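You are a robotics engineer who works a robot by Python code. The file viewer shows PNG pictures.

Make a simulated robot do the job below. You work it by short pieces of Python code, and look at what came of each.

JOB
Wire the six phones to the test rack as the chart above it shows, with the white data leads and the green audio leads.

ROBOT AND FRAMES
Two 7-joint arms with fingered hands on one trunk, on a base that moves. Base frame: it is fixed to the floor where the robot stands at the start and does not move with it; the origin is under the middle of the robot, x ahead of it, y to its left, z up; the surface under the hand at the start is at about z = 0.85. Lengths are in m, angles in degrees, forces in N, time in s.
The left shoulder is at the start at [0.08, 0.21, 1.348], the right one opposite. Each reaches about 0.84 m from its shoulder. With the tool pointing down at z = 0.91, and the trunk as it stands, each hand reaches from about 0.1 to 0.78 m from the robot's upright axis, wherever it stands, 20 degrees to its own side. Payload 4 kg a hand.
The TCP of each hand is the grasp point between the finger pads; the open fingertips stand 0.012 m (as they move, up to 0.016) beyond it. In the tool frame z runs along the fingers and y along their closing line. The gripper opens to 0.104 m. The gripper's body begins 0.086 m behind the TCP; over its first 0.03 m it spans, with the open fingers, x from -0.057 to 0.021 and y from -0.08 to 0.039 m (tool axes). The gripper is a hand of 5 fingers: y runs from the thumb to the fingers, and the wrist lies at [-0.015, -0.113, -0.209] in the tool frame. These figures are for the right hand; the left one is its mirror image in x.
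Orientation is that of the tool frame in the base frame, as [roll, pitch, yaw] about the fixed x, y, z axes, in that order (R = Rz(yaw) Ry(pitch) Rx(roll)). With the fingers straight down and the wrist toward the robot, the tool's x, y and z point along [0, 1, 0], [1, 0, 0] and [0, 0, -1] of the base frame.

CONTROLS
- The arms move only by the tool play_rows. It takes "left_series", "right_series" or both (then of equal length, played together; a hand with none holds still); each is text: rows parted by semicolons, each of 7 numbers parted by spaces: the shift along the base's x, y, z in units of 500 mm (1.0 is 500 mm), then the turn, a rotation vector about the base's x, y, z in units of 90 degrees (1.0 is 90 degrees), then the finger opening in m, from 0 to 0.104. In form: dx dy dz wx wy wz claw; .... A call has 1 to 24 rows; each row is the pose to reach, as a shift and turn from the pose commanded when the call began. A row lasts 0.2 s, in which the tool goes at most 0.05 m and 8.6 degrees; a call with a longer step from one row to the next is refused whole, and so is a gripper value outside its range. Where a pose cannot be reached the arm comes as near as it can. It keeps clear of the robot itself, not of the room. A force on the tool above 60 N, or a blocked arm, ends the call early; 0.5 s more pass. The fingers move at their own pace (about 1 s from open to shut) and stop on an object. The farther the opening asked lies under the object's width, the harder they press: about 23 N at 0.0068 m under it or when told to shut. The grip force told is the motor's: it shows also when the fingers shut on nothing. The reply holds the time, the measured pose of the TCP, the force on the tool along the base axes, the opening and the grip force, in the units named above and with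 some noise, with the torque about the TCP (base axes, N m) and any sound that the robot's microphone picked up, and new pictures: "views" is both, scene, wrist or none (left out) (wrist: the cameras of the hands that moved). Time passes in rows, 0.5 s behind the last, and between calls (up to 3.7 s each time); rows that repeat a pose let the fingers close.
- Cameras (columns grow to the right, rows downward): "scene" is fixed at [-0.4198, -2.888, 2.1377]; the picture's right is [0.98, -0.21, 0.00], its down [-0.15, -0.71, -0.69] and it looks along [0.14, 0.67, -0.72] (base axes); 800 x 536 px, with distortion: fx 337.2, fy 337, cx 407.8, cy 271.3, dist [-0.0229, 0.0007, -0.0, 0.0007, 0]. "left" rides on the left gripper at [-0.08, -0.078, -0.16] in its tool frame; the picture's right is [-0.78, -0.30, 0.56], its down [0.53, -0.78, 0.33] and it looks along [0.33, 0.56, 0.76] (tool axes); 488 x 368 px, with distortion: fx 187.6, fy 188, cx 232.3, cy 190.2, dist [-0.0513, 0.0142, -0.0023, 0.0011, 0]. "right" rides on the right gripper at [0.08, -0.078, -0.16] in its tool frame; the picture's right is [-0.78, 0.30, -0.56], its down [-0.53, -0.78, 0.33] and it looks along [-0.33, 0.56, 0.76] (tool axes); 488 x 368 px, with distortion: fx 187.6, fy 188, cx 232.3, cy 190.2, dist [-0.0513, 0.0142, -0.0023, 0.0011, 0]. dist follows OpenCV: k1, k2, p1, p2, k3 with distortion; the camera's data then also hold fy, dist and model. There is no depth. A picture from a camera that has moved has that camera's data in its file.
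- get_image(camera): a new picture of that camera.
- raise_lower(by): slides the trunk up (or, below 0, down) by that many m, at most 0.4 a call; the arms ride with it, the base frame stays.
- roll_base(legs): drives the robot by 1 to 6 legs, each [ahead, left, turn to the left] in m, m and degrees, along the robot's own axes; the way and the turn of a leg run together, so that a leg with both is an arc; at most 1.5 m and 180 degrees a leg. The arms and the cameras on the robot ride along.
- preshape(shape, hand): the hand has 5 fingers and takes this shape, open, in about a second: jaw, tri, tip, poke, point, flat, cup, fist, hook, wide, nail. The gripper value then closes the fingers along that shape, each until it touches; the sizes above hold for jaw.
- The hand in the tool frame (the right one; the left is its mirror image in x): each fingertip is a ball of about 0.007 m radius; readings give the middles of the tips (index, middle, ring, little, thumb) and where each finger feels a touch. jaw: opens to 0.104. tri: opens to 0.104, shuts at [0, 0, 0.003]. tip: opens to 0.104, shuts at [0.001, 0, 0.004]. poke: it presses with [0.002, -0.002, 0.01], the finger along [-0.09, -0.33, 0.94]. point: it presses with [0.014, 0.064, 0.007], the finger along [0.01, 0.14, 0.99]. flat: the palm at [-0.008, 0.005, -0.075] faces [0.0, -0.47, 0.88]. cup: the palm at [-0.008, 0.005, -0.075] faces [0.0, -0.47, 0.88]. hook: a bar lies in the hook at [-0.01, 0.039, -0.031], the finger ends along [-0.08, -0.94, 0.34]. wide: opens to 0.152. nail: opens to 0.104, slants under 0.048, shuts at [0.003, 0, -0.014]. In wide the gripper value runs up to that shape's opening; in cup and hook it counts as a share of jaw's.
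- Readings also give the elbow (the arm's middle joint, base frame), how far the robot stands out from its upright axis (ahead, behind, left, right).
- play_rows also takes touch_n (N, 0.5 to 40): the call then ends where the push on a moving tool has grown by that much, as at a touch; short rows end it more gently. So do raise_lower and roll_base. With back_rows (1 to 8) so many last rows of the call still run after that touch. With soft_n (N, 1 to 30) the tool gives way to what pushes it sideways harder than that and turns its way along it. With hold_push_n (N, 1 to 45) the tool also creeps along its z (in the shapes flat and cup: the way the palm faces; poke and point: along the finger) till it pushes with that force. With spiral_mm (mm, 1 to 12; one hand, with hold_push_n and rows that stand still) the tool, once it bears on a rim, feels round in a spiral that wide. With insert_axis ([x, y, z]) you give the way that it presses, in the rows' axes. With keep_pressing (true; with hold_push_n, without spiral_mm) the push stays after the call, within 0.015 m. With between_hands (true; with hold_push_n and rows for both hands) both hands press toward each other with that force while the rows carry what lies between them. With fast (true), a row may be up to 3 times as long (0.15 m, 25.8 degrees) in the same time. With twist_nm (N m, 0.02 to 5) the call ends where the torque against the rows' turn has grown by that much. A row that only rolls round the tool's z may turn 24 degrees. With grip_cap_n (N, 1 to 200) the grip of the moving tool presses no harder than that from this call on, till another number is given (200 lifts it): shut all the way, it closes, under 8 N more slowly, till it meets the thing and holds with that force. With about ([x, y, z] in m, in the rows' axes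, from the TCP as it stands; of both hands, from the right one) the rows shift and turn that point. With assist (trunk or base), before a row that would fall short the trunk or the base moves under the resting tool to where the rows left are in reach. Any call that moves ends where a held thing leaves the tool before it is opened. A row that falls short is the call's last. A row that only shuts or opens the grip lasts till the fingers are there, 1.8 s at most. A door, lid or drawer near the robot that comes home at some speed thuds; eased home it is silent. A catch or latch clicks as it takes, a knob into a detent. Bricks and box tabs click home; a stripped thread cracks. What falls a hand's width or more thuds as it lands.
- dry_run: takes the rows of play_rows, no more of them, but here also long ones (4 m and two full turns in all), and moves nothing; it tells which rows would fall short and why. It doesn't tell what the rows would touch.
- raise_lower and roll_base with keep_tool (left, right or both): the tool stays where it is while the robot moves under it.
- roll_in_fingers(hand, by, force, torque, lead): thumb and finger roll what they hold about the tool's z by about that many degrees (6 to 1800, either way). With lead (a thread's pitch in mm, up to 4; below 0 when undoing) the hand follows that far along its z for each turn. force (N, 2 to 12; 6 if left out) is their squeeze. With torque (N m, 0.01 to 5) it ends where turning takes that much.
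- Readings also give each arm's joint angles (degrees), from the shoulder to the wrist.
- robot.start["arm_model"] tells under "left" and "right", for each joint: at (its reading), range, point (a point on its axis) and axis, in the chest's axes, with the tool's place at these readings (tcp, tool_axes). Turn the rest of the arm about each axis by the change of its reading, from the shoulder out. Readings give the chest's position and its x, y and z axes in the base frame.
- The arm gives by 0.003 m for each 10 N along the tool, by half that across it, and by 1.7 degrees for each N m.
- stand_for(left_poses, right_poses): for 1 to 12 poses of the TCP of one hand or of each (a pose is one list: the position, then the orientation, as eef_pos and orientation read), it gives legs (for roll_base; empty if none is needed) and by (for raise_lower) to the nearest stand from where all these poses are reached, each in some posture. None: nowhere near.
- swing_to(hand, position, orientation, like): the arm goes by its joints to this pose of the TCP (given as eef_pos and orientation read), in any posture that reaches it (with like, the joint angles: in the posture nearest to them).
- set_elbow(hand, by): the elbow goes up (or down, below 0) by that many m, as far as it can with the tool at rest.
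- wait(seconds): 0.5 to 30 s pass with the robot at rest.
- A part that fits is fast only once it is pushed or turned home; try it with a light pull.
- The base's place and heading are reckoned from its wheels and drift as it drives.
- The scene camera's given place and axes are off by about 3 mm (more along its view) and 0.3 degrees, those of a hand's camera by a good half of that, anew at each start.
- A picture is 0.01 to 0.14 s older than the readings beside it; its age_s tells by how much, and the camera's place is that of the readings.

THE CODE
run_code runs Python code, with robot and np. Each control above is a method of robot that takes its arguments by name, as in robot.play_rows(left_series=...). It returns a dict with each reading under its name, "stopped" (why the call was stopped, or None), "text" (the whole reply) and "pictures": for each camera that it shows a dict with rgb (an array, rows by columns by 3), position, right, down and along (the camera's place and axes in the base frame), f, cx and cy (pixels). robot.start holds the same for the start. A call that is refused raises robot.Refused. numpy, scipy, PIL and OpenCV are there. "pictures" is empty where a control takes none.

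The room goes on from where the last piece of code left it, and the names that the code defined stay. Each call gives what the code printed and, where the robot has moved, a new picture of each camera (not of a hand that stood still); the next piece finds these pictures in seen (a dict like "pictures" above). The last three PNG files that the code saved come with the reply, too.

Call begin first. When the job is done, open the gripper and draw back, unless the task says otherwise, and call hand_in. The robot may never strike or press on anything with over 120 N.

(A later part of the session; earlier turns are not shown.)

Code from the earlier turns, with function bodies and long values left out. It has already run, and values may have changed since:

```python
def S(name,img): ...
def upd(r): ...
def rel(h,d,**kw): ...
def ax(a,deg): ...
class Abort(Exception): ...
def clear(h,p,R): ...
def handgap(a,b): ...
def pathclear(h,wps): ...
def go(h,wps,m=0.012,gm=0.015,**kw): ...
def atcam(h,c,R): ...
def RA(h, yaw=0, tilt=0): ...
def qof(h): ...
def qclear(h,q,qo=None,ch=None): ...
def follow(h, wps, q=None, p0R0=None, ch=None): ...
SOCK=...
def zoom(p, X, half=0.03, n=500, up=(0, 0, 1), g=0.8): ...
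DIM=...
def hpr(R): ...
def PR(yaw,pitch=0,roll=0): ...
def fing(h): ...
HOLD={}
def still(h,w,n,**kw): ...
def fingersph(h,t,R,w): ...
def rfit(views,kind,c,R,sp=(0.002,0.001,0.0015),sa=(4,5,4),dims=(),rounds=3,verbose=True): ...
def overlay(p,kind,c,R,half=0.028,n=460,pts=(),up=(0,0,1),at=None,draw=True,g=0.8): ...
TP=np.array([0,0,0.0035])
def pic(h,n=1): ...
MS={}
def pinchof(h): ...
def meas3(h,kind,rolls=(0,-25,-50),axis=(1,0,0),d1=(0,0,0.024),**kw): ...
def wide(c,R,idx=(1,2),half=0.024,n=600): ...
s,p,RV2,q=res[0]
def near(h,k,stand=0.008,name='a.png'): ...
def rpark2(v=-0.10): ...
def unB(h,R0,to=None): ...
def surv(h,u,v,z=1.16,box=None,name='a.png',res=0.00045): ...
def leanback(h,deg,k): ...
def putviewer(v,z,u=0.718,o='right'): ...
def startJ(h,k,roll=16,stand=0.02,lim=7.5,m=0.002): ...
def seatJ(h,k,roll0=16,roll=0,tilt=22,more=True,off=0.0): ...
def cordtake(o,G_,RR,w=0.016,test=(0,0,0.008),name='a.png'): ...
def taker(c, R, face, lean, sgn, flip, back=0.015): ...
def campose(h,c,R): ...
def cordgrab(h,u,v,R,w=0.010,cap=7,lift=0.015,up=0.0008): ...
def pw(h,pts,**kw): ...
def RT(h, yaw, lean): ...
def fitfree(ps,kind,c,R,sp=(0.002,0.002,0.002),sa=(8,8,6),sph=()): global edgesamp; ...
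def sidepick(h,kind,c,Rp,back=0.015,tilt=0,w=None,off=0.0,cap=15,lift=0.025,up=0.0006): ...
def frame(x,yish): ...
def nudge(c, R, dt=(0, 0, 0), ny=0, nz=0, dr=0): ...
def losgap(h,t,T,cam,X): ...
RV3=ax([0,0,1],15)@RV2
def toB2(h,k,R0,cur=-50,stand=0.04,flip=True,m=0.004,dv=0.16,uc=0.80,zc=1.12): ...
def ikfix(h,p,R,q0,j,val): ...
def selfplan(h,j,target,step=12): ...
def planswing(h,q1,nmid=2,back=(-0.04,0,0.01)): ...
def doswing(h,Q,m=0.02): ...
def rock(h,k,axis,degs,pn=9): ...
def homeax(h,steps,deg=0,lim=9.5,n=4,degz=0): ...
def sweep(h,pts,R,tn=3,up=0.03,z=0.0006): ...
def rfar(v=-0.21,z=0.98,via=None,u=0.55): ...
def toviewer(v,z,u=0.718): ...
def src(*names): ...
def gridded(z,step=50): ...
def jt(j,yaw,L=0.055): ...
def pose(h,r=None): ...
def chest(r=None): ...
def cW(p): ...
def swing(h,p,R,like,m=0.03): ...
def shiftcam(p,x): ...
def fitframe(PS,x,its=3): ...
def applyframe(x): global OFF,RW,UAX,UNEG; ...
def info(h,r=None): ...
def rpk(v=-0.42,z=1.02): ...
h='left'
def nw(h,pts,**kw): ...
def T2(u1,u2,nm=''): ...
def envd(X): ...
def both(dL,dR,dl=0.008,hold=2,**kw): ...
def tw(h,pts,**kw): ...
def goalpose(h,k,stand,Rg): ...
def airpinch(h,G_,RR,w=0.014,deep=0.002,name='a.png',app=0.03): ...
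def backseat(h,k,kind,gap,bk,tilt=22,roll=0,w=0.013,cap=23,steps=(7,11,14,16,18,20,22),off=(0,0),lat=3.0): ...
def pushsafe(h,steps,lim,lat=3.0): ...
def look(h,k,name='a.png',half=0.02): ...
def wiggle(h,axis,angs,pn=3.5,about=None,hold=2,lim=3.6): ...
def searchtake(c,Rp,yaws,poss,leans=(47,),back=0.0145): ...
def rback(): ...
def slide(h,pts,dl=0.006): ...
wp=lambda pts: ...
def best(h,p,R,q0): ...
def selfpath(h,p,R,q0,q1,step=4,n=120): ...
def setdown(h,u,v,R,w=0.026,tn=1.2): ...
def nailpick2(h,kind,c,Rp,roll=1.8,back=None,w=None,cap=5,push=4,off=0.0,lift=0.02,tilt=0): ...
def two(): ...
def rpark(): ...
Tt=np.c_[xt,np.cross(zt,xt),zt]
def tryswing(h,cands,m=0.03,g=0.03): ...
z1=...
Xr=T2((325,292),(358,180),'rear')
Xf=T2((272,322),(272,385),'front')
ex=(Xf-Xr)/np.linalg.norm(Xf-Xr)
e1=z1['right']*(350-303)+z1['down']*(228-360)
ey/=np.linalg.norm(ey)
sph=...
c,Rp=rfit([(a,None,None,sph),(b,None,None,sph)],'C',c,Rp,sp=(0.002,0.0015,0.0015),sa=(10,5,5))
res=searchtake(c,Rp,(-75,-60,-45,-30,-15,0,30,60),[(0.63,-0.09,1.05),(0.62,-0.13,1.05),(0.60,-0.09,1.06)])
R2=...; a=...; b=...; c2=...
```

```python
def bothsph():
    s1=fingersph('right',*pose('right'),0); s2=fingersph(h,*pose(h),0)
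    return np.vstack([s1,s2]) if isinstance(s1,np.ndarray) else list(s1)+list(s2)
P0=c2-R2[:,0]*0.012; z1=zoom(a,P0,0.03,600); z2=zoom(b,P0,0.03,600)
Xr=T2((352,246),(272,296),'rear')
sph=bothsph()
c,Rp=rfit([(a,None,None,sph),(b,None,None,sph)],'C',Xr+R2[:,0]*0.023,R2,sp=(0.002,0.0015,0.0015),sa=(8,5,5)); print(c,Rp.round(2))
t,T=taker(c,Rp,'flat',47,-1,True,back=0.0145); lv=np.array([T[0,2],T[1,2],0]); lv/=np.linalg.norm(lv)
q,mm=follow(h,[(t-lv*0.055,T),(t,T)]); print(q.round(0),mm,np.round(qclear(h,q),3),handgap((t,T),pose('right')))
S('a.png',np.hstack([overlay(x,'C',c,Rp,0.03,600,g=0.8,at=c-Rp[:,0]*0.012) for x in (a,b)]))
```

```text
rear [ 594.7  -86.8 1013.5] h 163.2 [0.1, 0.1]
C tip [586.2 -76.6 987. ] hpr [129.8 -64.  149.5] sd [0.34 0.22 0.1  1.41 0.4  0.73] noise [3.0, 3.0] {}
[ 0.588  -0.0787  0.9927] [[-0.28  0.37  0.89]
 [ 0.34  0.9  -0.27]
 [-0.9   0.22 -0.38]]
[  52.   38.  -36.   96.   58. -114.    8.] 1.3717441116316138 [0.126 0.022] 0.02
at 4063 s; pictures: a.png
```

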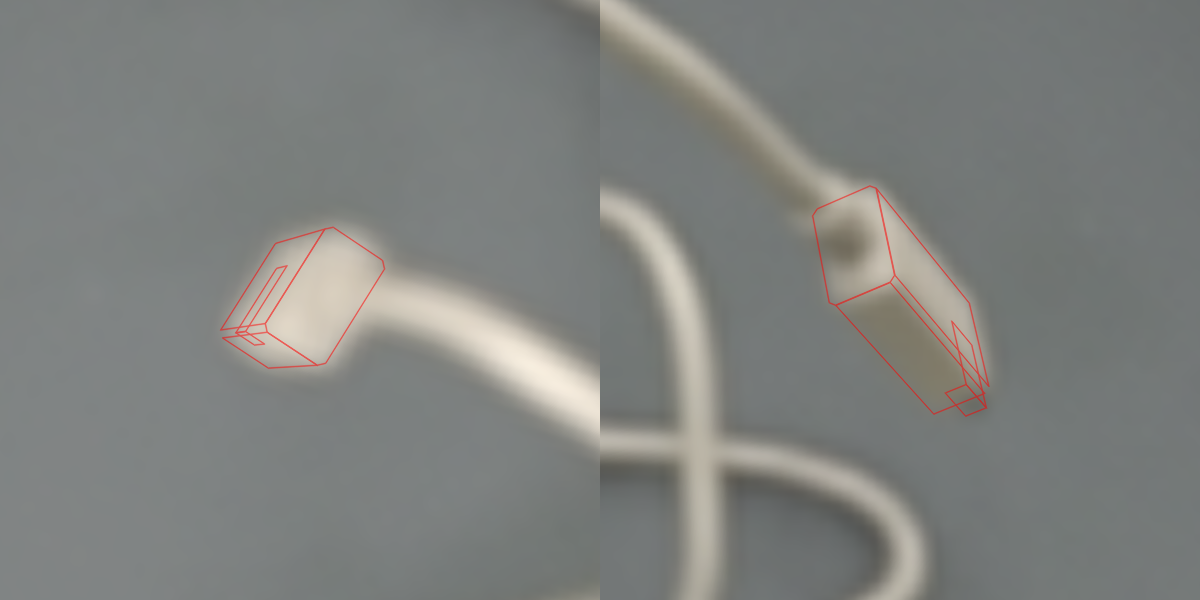

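```python
try:
    upd(robot.set_elbow(hand='left',by=0.05)); info(h)
    go(h,[(t-lv*0.055,T)],m=0.003,gm=0.005,dl=0.012,hold=1,w=0.02)
    go(h,[(t-lv*0.022,T)],m=0.003,gm=0.005,dl=0.008,hold=3); info(h); print(qclear(h,qof(h)))
    a=pic('right',3); b=pic(h,3); sph=bothsph()
    c,Rp=rfit([(a,None,None,sph),(b,None,None,sph)],'C',c,Rp,sp=(0.002,0.0015,0.0015),sa=(5,4,4)); print(c,Rp.round(2))
    S('a.png',np.hstack([overlay(x,'C',c,Rp,0.035,600,g=0.8,at=c-Rp[:,0]*0.012) for x in (a,b)]))
except Abort as e: print('ABORT',e)
```

```text
left p [ 0.6505 -0.0188  1.0277] x [-0.01  0.87 -0.49] z [-0.39 -0.45 -0.8 ] F [-0.2 -0.4 -0.9] w 0.0173 g 0.0 
   q [65.4, 59.4, -58.6, 80.8, 80.1, -94.6, 10.3] elb [0.35  0.122 1.111] stop None
left p [ 0.6095 -0.0691  1.008 ] x [ 0.08  0.89 -0.45] z [-0.46 -0.36 -0.81] F [ 0.5  0.1 -0.3] w 0.0173 g 0.0 
   q [67.1, 54.8, -64.2, 92.3, 77.6, -96.0, 13.4] elb [0.337 0.112 1.09 ] stop None
(np.float64(0.11295883701480046), np.float64(0.03187973541028255))
C tip [587.1 -76.5 986.8] hpr [126.1 -64.3 145. ] sd [0.41 0.18 0.14 1.29 0.5  0.69] noise [3.0, 4.1] {}
[ 0.5887 -0.0787  0.9925] [[-0.26  0.36  0.9 ]
 [ 0.35  0.9  -0.26]
 [-0.9   0.25 -0.36]]
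at 4067 s; pictures: scene, left, a.png
```

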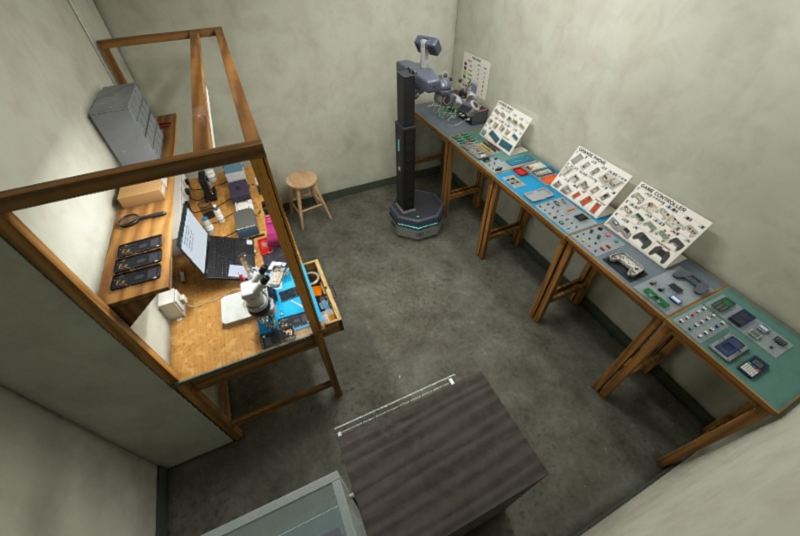

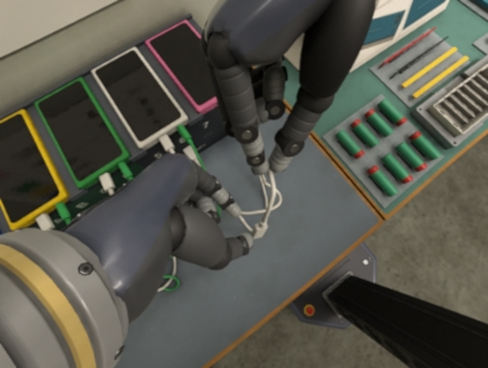

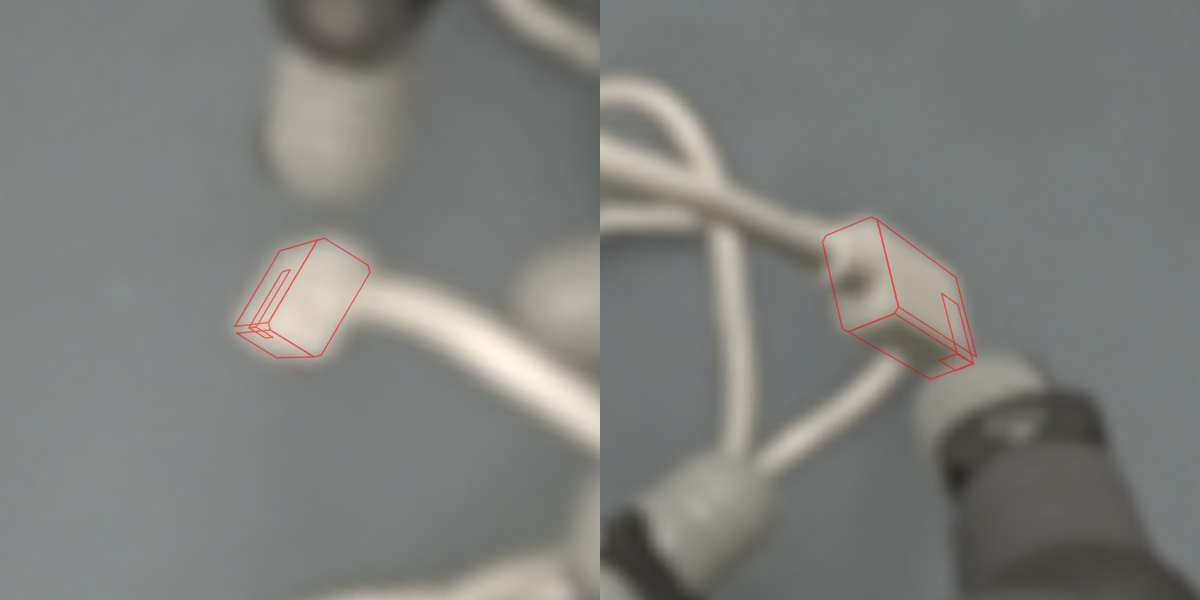

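```python
try:
    t,T=taker(c,Rp,'flat',47,-1,True,back=0.0145)
    go(h,[(t+Rp[:,1]*0.022,T)],m=0.003,gm=0.005,dl=0.005,hold=1)
    go(h,[(t,T)],m=0.003,gm=0.005,dl=0.005,hold=3); info(h); fing(h)
    a=pic('right',3); b=pic(h,3); sph=bothsph()
    c1,R1=rfit([(a,None,None,sph),(b,None,None,sph)],'C',c,Rp,sp=(0.002,0.0015,0.0015),sa=(4,4,4))
    t1,T1=pose(h); print('pinch in plug frame',(R1.T@(t1+T1@TP-c1)*1000).round(1),(T1.T@R1).round(2))
    S('a.png',np.hstack([overlay(x,'C',c1,R1,0.035,600,g=0.8,at=c-Rp[:,0]*0.012) for x in (a,b)]))
except Abort as e: print('ABORT',e)
```

```text
left p [ 0.5936 -0.083   1.0086] x [ 0.08  0.9  -0.43] z [-0.43 -0.36 -0.83] F [ 0.6  0.1 -0.6] w 0.0173 g 0.1 
   q [69.6, 52.1, -65.3, 99.3, 74.9, -96.0, 17.0] elb [0.324 0.108 1.081] stop None
  w 0.0173 g 0.1 idx [ 0.  17.   3.9] th [ -0.2 -17.8   3.9] touch None
C tip [587.1 -77.2 988.1] hpr [129.6 -63.9 150. ] sd [0.37 0.13 0.15 1.56 0.43 0.56] noise [3.0, 4.2] {}
pinch in plug frame [-13.3  -0.6  -0.3] [[ 0.67  0.74 -0.01]
 [-0.02  0.04  1.  ]
 [ 0.74 -0.67  0.04]]
at 4070 s; pictures: scene, left, a.png
```

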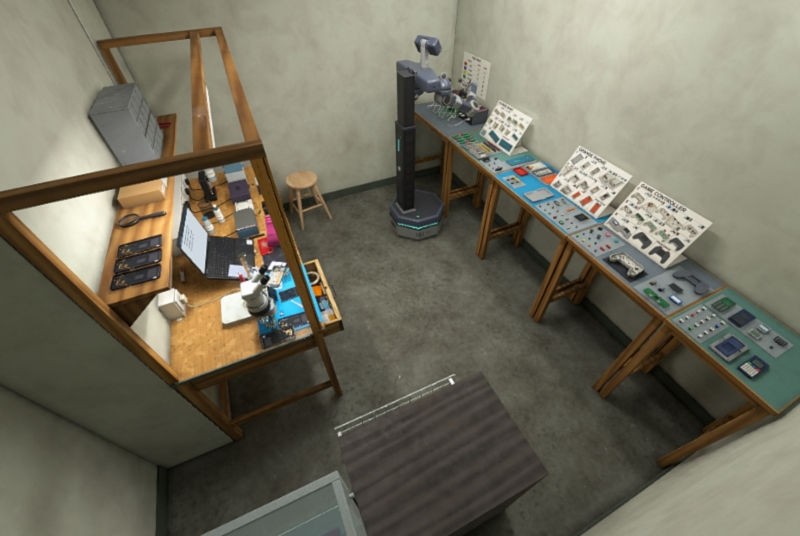

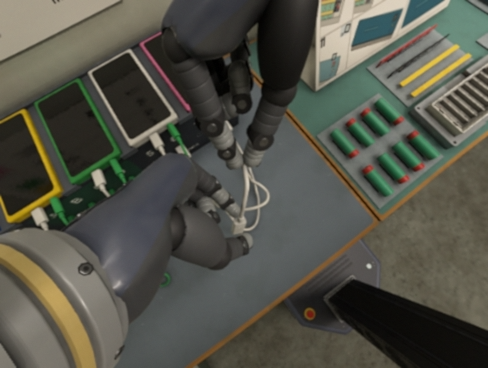

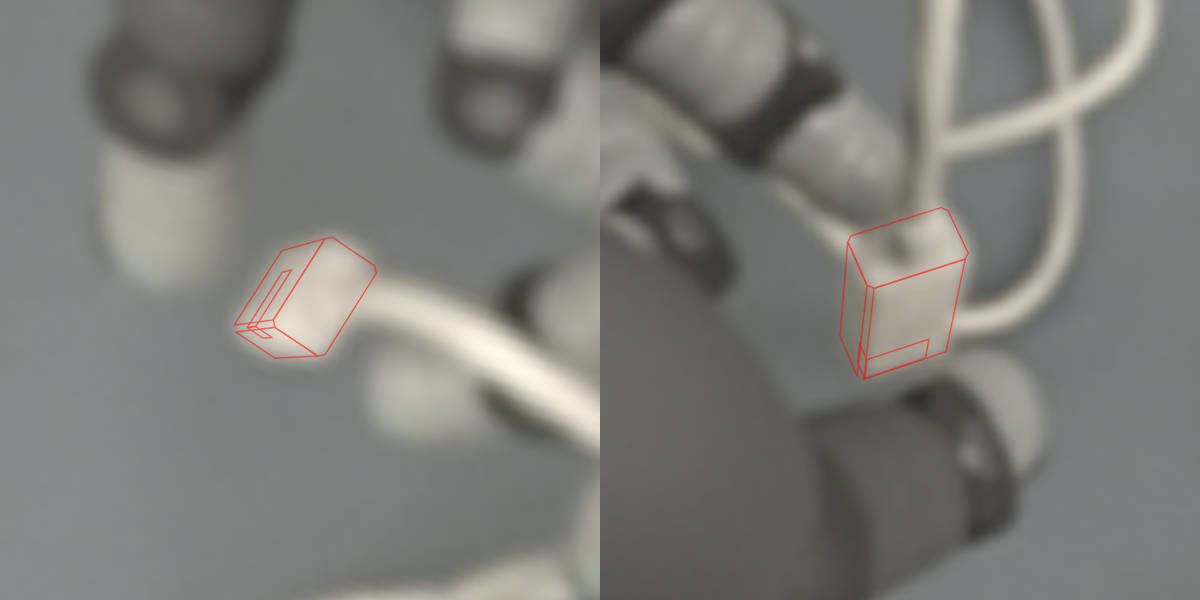

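```python
rel(h,R1@np.array([-0.0007,0.0004,0]),hold=2)
t1,T1=pose(h)
still(h,0.0,4,grip_cap_n=4); fing(h); still(h,0.0,2,grip_cap_n=9); fing(h); still(h,0.0,2,grip_cap_n=15); fing(h)
a=pic('right',3); b=pic(h,3); sph=bothsph()
c1,R1=rfit([(a,None,None,sph),(b,None,None,sph)],'C',c1,R1,sp=(0.002,0.0015,0.0015),sa=(4,5,5))
t1,T1=pose(h); print('pinch in plug frame',(R1.T@(t1+T1@TP-c1)*1000).round(1),(T1.T@R1).round(2))
HOLD[h]=('C',T1.T@(c1-t1),T1.T@R1)
S('a.png',np.hstack([overlay(x,'C',c1,R1,0.035,600,g=0.8,at=c-Rp[:,0]*0.012) for x in (a,b)]))
```

```text
w 0.0014 g 4.4 idx [-1.4  7.2  3.5] th [ -0.2 -11.5   3.1] touch [[-0.0008, 0.0017, 0.0032], None, None, None, [-0.0002, -0.0045, 0.0031]]
  w 0.0008 g 9.3 idx [-0.9  7.   4.7] th [ 0.2 -9.7  3.1] touch [[-0.0014, 0.0023, 0.0037], None, None, None, [0.0002, -0.0039, 0.0035]]
  w 0.0003 g 15.1 idx [-1.9  6.   5.2] th [ 0.2 -9.7  3.1] touch [[-0.0012, 0.0016, 0.0038], None, None, None, [0.0001, -0.0042, 0.0033]]
C tip [586.9 -77.1 988.1] hpr [125.5 -64.4 146.4] sd [1.96 1.03 1.28 3.95 4.76 4.2 ] noise [3.0, 3.0] {}
pinch in plug frame [-13.5   0.    0.3] [[ 0.68  0.73 -0.03]
 [ 0.    0.04  1.  ]
 [ 0.73 -0.68  0.02]]
at 4073 s; pictures: scene, left, a.png
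```

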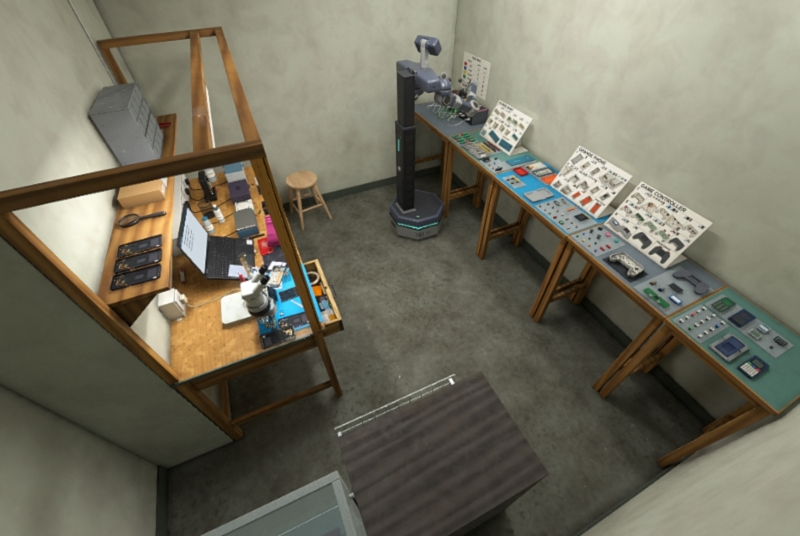

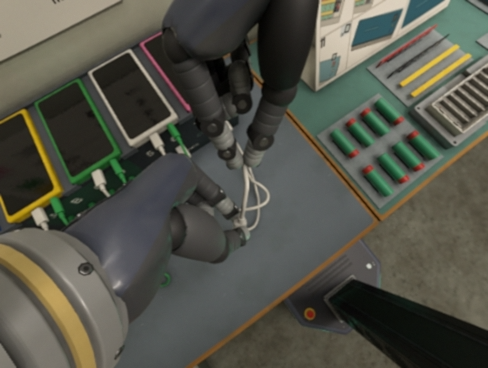

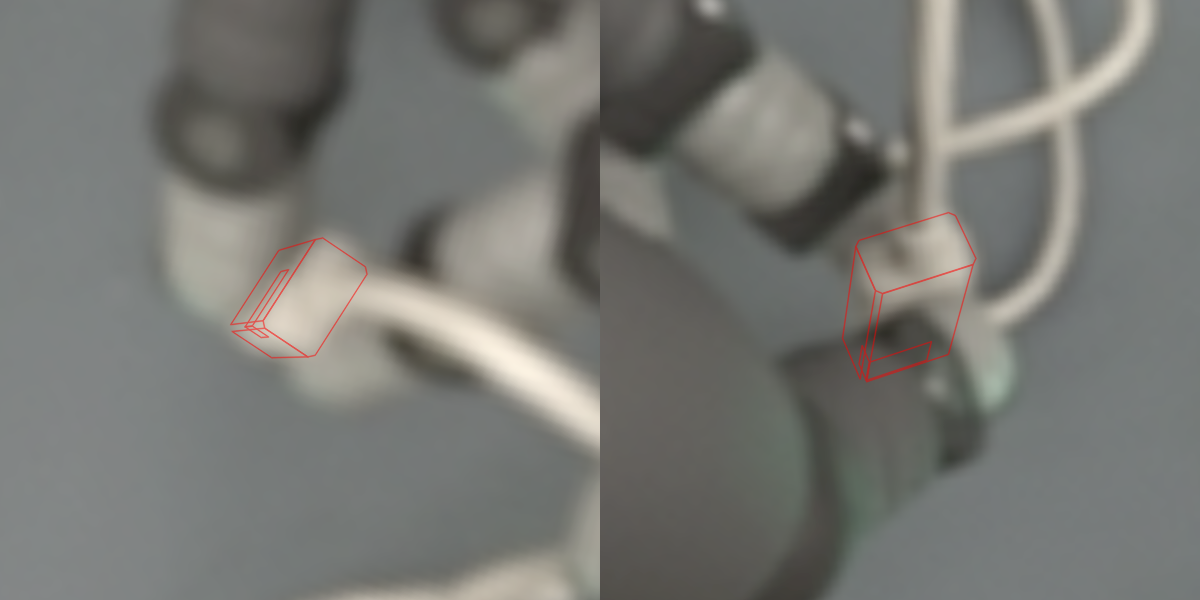

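```python
try:
    still('right',0.02,3); p0,T0=pose('right')
    go('right',[(p0-T0[:,2]*0.035+[0,-0.01,0],T0)],m=0.003,gm=0.0,dl=0.008,hold=1); fing(h)
    p0,T0=pose('right')
    w=[(p0+[-0.01,-0.08,0.02],T0),([0.58,-0.36,1.09],RA('right',115,35)),([0.56,-0.48,1.06],RA('right',100,40))]
    q,mm=follow('right',w); print(q.round(0),mm)
    go('right',w,m=0.003,gm=0.005,chunk=8); info('right'); fing(h)
    k='Dpink'; R0=RA(h,180,-47); Pm=np.array([0.675,SOCK[k][1]+0.01,0.99]); print(R0.round(2))
    w=[(Pm+[-0.03,0,0.01]-R0@TP,R0),(Pm-R0@TP,R0)]
    print(follow(h,w)); print(pathclear(h,w))
    a=pic('right',2); b=pic(h,2)
    S('a.png',np.hstack([zoom(x,pinchof(h)+[0.04,0,-0.06],0.15,600)['rgb'] for x in (a,b)]))
except Abort as e: print('ABORT',e)
```

```text
w 0.0003 g 14.9 idx [-1.9  6.   5.2] th [ -0.2 -10.2   2.8] touch [[-0.0021, 0.0022, 0.0041], None, None, None, [-0.0007, -0.0051, 0.0029]]
[ 79.  27. -62. 123.  68. -90.  20.] 24.153802242010656
right p [ 0.5602 -0.4809  1.0609] x [-0.14  0.75  0.64] z [-0.11  0.63 -0.77] F [-0.1  0.3 -0.2] w 0.0217 g 0.0 
   q [77.5, 25.7, -59.7, 122.7, 67.9, -91.9, 19.7] elb [ 0.261 -0.658  0.994] stop None
  w 0.0004 g 14.8 idx [-1.9  6.   5.2] th [ -0.2 -10.2   2.8] touch [[-0.0015, 0.002, 0.0039], None, None, None, [-0.0011, -0.0049, 0.0021]]
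[[ 0.68 -0.    0.73]
 [-0.   -1.   -0.  ]
 [ 0.73 -0.   -0.68]]
(array([ 81.1191,  41.6769, -86.5382, 109.335 ,  70.2086, -55.3183, -91.1461]), np.float64(18.409449530222332))
((np.float64(0.085), np.int64(0), 'rack'), np.float64(0.284))
at 4080 s; pictures: scene, right, a.png
```

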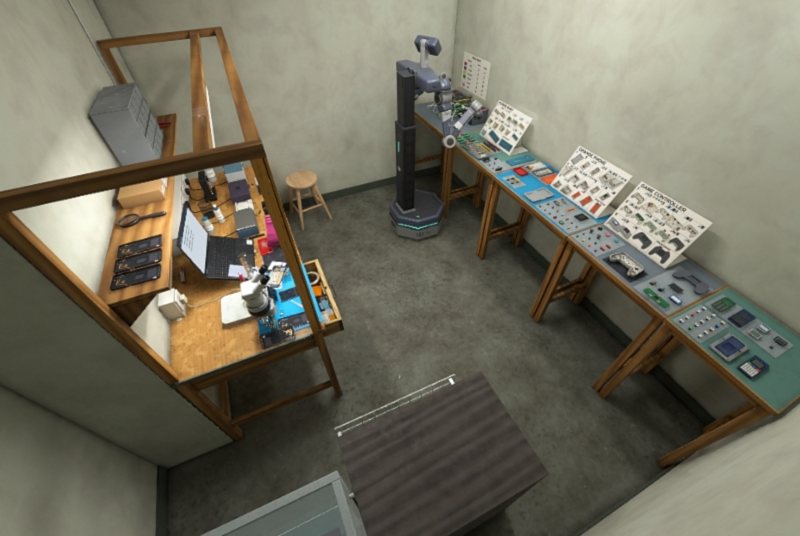

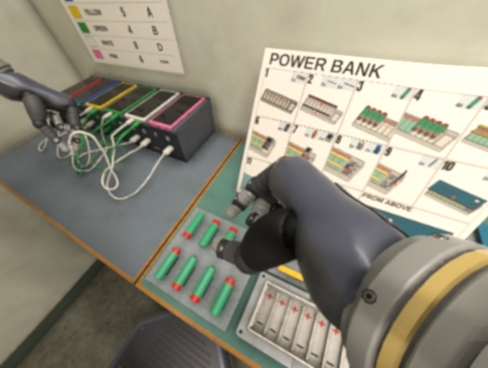

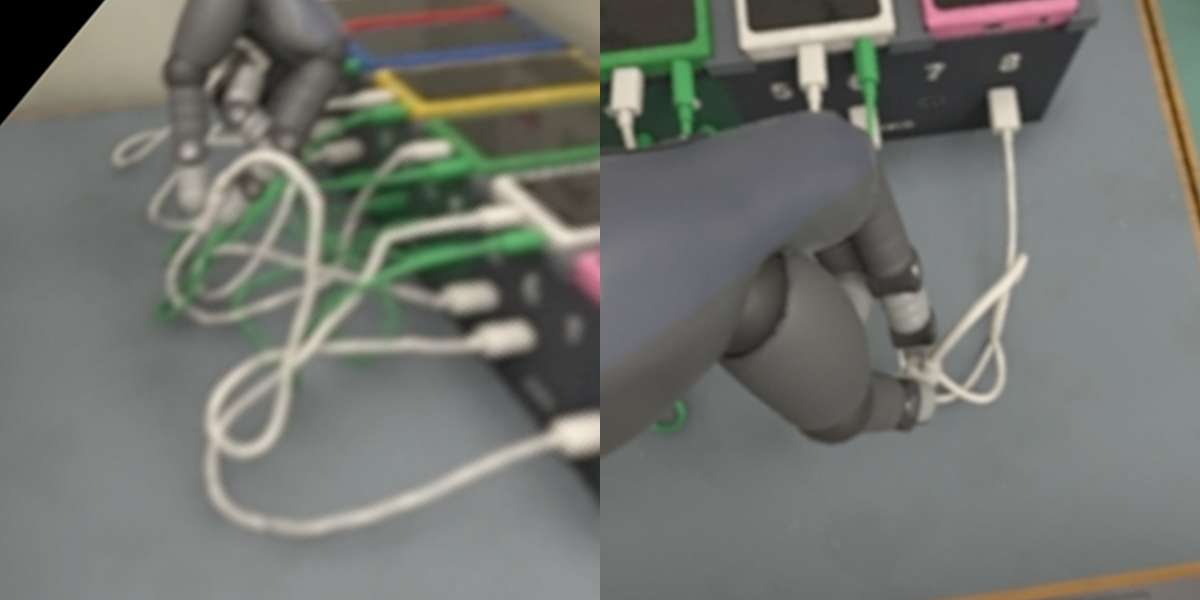

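```python
try:
    go(h,w,m=0.003,gm=0.01,dl=0.015,da=5,chunk=8,hold=2); info(h); fing(h)
    kind,cl,Rl=HOLD[h]; Rl2=Rl@ax([1,0,0],180) if Rl[1,2]>0 else Rl
    Tg=PR(0.1)@Rl2.T; tipl=cl+Rl2[:,0]*DIM[kind]['l']; tg=SOCK[k]-Tg@tipl; Pg=tg+Tg@TP
    for ww in ([(Pm-ax([1,0,0],x)@R0@TP,ax([1,0,0],x)@R0) for x in (-25,-50)],[(Pm+(Pg-Pm)*[0,x/80,x/80]-ax([1,0,0],x)@R0@TP,ax([1,0,0],x)@R0) for x in (20,40,60)]+[(tg,Tg)]):
        q,mm=follow(h,ww); print(q.round(0),mm,np.round(qclear(h,q),3))
    a=pic('right',2); b=pic(h,2)
    S('a.png',np.hstack([zoom(x,pinchof(h)+[-0.03,0,-0.05],0.15,600)['rgb'] for x in (a,b)]))
except Abort as e: print('ABORT',e)
```

```text
left p [ 0.6706 -0.1405  0.9905] x [0.68 0.   0.73] z [ 0.73 -0.   -0.68] F [ 0.2 -0.  -0.1] w 0.0 g 14.9 
   q [82.2, 42.4, -88.3, 110.3, 70.2, -54.3, -90.4] elb [0.268 0.085 1.049] stop None
  w 0.0 g 14.9 idx [-1.9  6.   5.2] th [ -0.9 -10.2   3.1] touch [[-0.002, 0.0022, 0.0038], None, None, None, [-0.0008, -0.0056, 0.0026]]
[  92.   23.  -81.   84.  120.  -66. -123.] 14.689102596916314 [0.081 0.323]
[ 16.  63. -99.  79.  16. -97. -65.] 17.838066335513943 [0.009 0.111]
at 4089 s; pictures: scene, left, a.png
```

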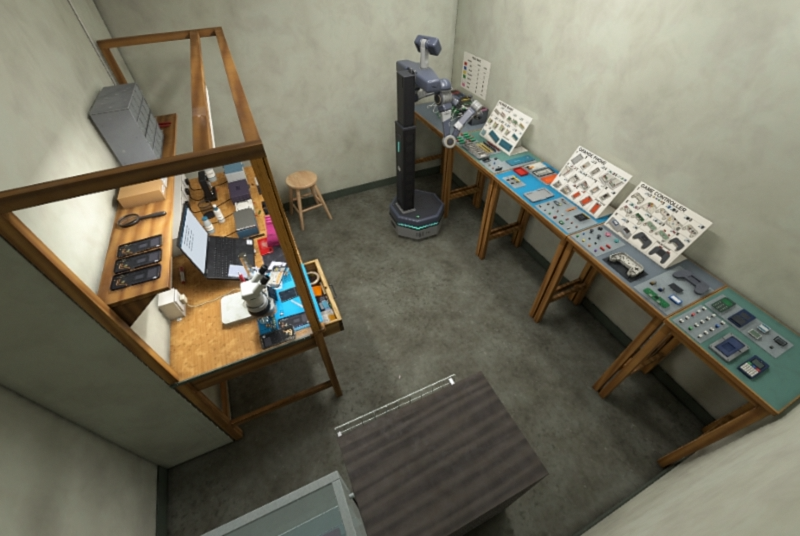

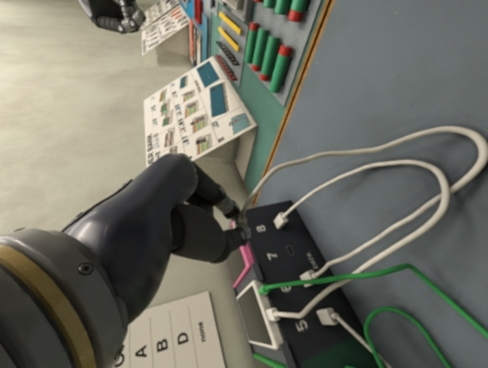

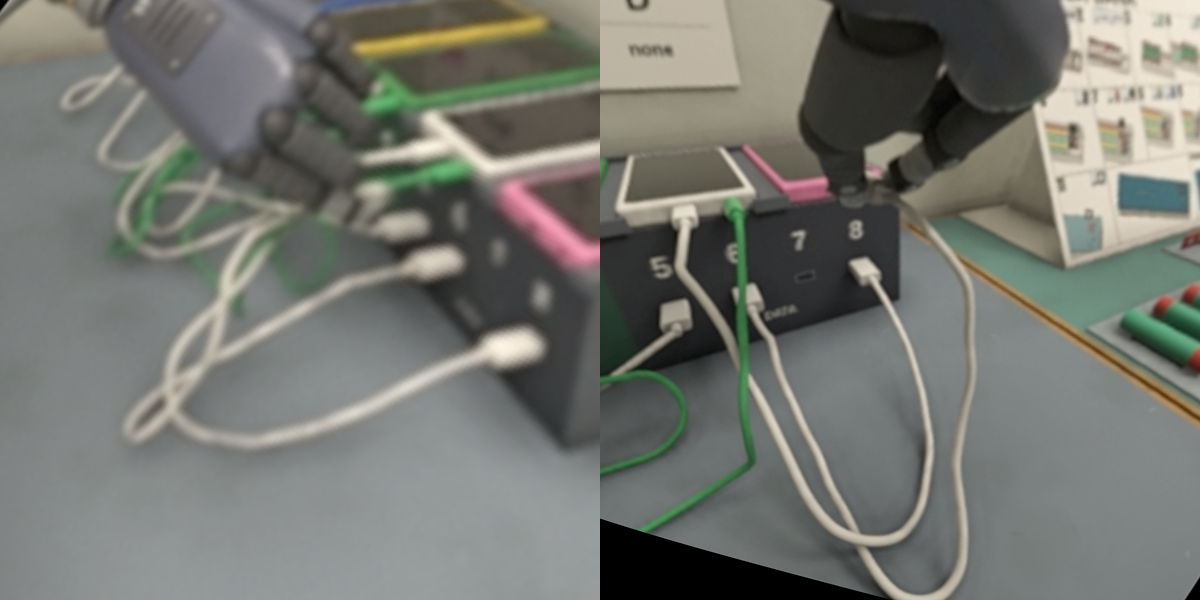

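```python
try:
    still('right',0.0,3,grip_cap_n=7)
    toviewer(SOCK[k][1]-0.175,0.99,u=0.70); info('right')
    c,R=meas3(h,'C'); print(HOLD[h][2].round(3)); print(hpr(R))
    S('b.png',wide(c,R,idx=(0,1,2),n=500))
except Abort as e: print('ABORT',e)
```

```text
arms [0.051 0.017]
right p [ 0.5969 -0.166   1.0075] x [0.99 0.13 0.05] z [-0.13  0.83  0.54] F [-0.2  0.1  0.5] w 0.0001 g 7.2 
   q [17.3, 29.1, -61.7, 68.7, 113.8, -59.1, 82.8] elb [ 0.376 -0.591  1.005] stop None
locate right 3 0 shift [ 0.4  -0.23 -0.14] rot [-0.09 -0.02 -0.03] med 0.25
C tip [ 692.4 -139.1  987.9] hpr [  4.7  -0.7 101.4] sd [0.11 0.12 0.2  2.08 0.96 0.52] noise [3.0, 8.1, 9.2] {}
  rel. to pinch (mm) [12.5  0.   1.1]
[[ 0.67   0.736 -0.095]
 [-0.081  0.199  0.977]
 [ 0.738 -0.646  0.193]]
[  4.7  -0.7 101.4]
at 4106 s; pictures: scene, right, left, a.png, b.png
```

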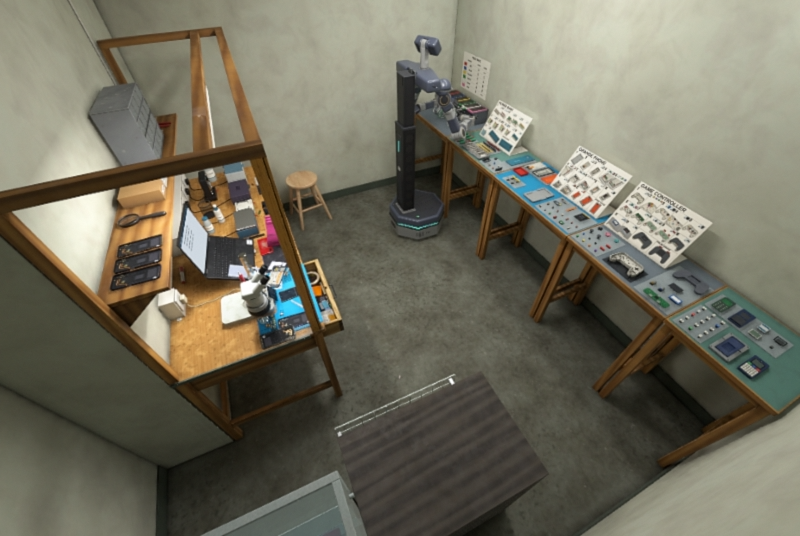

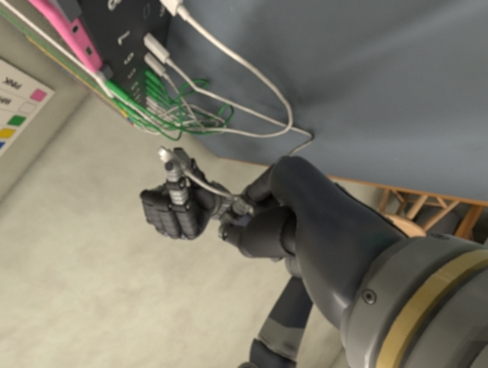

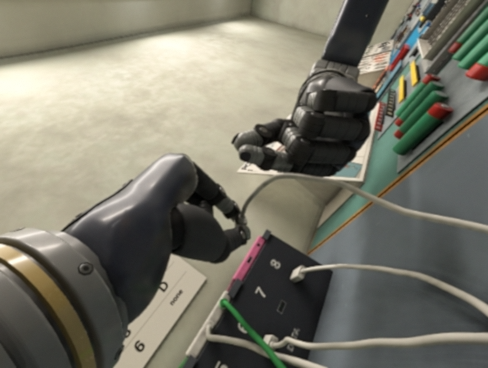

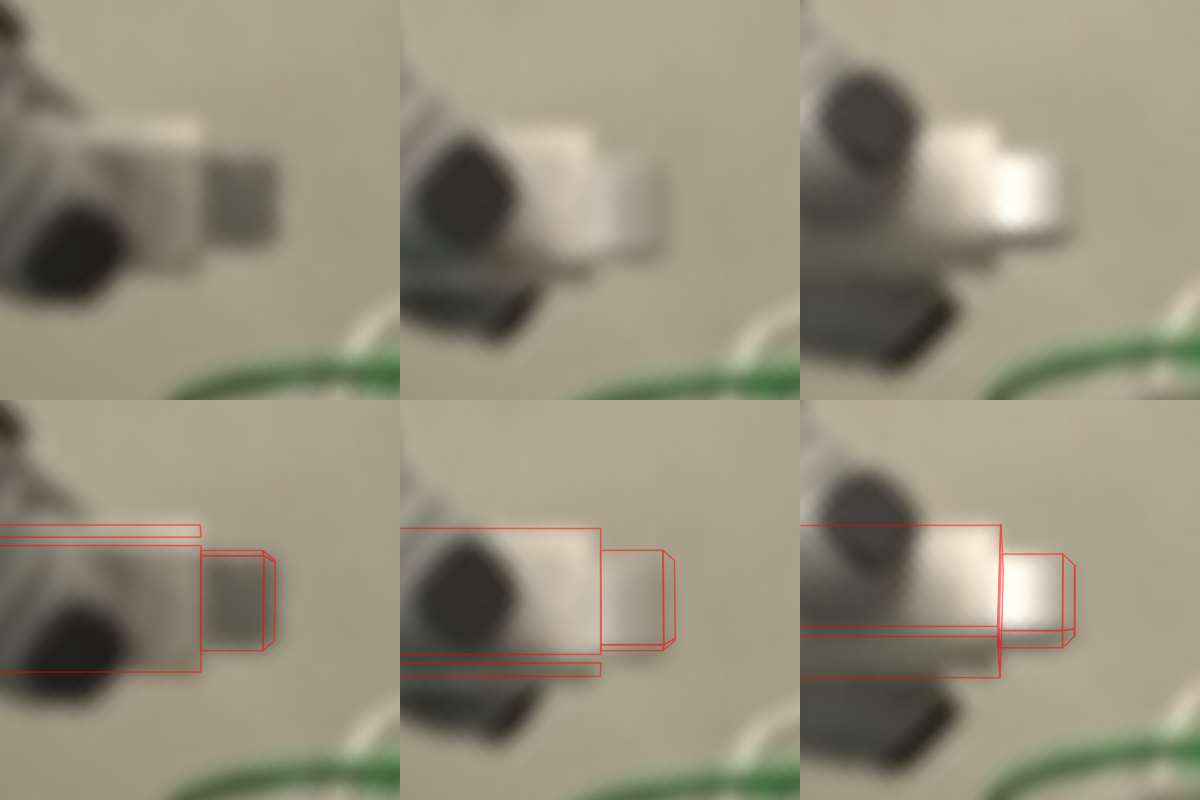

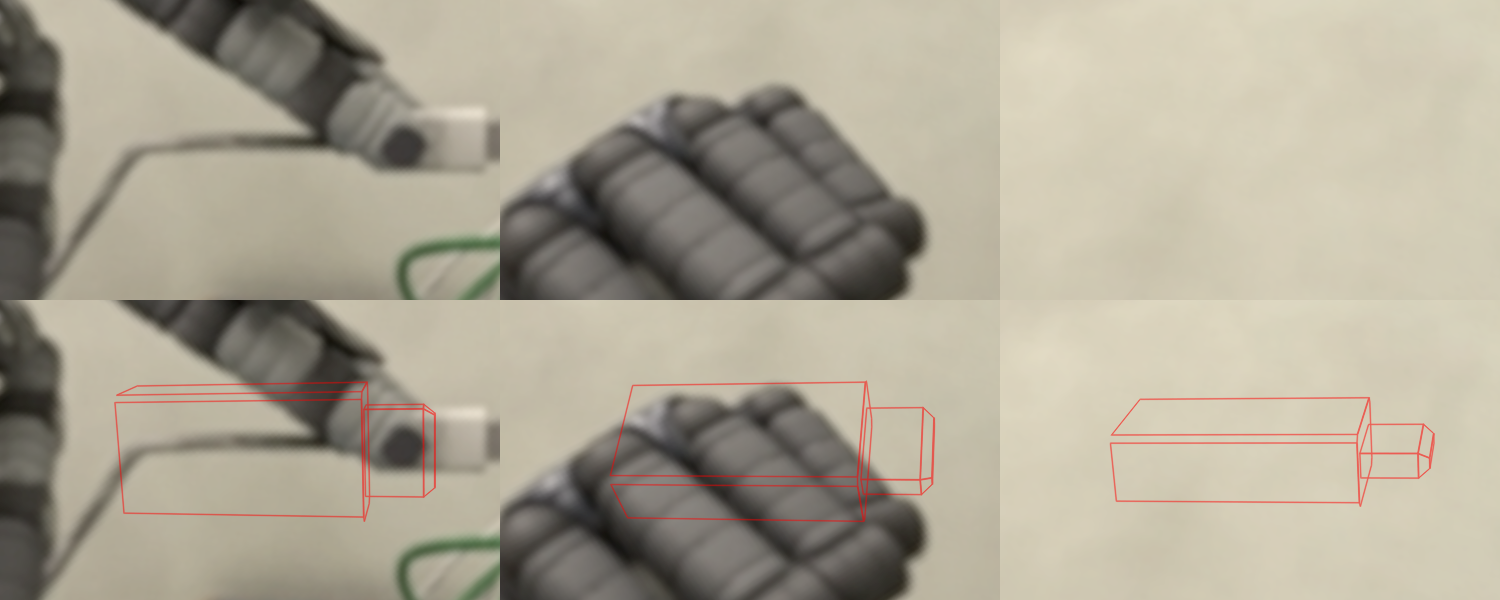

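```python
def wide2(c,R,idx=(0,1,2),half=0.024,n=500):
    ims=[]
    for i in idx:
        p=MS['m']['V'][i]; up=np.cross(R[:,0],p['position']-c); up*=np.sign(up@[0,0,1.]+1e-9)
        ims.append(np.vstack([overlay(p,'C',c,R,half,n,draw=dr,g=0.75,at=c-R[:,0]*0.011,up=up)[n//5:-n//5] for dr in (False,True)]))
    return np.hstack(ims)
S('b.png',wide2(c,R)); fing(h)
```

```text
w 0.0 g 15.2 idx [-1.9  6.   5.2] th [-1.1 -9.8  2.7] touch [[-0.0019, 0.0015, 0.0045], None, None, None, [-0.002, -0.0046, 0.0028]]
at 4106 s; pictures: b.png
```

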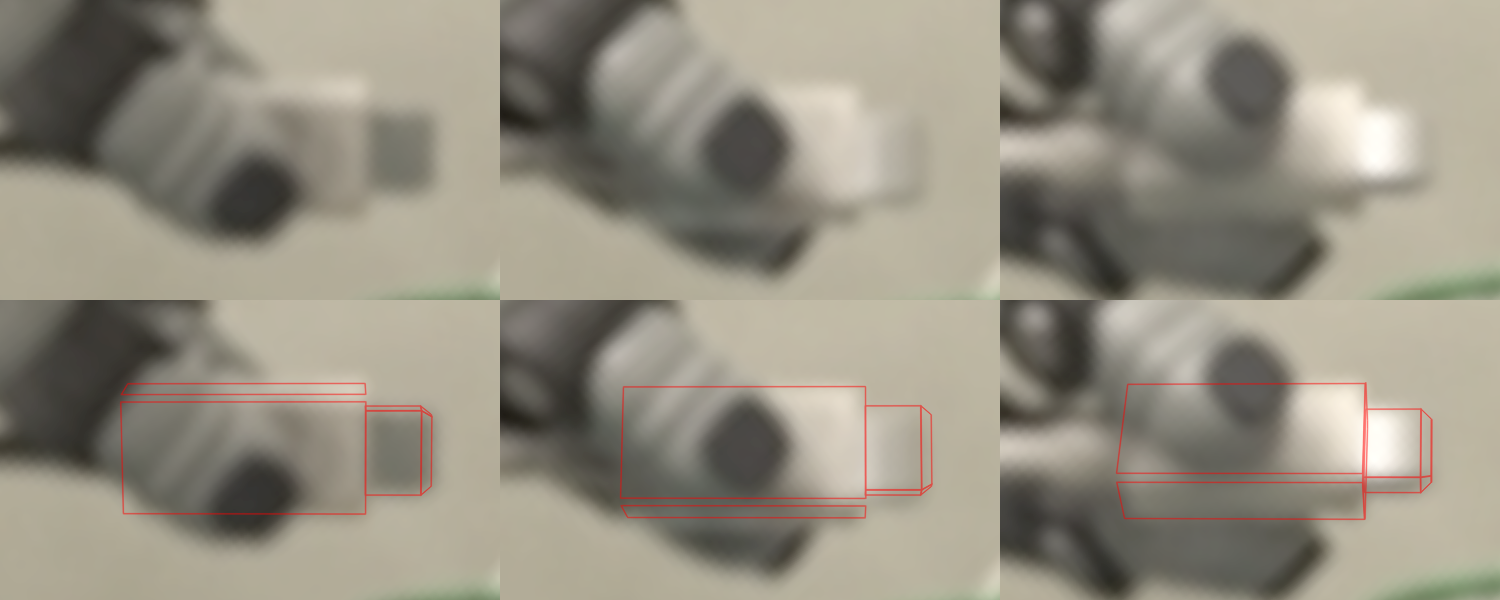

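```python
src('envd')
pv,_=atcam('right',[0.80,SOCK[k][1]-0.16,1.12],RV3); p0,T0=pose('right'); w2=pv+[-0.01,-0.06,0.04]
ws=[(p0+[-0.01,-0.08,0.03],T0),(np.array([0.66,min(p0[1]-0.08,w2[1]),1.15]),RV2),(w2,RV3),(pv,RV3)]
for i in range(1,5):
    q,mm=follow('right',ws[:i]); print(ws[i-1][0].round(3),q.round(0),round(mm),np.round(qclear('right',q),3),clear('right',*ws[i-1]))
```

```text
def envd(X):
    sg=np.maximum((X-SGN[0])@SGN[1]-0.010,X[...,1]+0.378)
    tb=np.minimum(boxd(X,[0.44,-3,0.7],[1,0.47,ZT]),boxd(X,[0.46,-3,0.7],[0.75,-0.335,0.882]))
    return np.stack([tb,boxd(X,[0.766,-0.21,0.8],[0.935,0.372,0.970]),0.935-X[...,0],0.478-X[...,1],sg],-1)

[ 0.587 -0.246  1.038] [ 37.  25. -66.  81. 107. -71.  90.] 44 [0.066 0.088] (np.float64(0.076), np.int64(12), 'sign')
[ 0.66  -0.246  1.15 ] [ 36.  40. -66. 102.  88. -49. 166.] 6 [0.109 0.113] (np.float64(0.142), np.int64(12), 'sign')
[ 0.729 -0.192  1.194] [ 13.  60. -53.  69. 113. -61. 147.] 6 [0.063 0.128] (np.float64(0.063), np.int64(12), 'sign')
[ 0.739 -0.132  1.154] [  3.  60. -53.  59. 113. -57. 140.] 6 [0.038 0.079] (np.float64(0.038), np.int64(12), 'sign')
at 4106 s; pictures: none, as the robot has not moved
```

```python
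try:
    toB2(h,k,R0)
    near(h,k)
    print(qclear(h,qof(h)))
except Abort as e: print('ABORT',e)
```

```text
left p [ 0.7064 -0.155   0.9634] x [ 0.67 -0.73  0.1 ] z [ 0.74  0.65 -0.2 ] F [-0.1 -0.5 -0.4] w 0.0003 g 14.4 
   q [24.7, 61.3, -96.2, 93.1, 20.7, -98.8, -65.6] elb [0.488 0.015 1.13 ] stop None
  w 0.0003 g 14.4 idx [-1.5  5.8  3.5] th [-1.8 -9.7  2.9] touch [[-0.0022, 0.0023, 0.0041], None, None, None, [-0.0021, -0.0045, 0.0031]]
arms (np.float64(0.049770927290141945), np.float64(0.04589925141364604))
locate left 6 0 shift [0.05 0.35 0.01] rot [-0.   -0.11 -0.11] med 0.41
locate left 6 0 shift [0.25 0.39 0.42] rot [-0.04 -0.13 -0.07] med 0.53
tip [-7.9 -0.1 -0.4] [0.2 0.1 0.1] F [-0.24  0.04 -0.54]
locate right 8 31 shift [-1.45  2.16 -1.52] rot [-0.07 -0.19 -0.2 ] med 0.6
(np.float64(0.019145495776637975), np.float64(0.01607811197718828))
at 4124 s; pictures: scene, right, left, a.png
```

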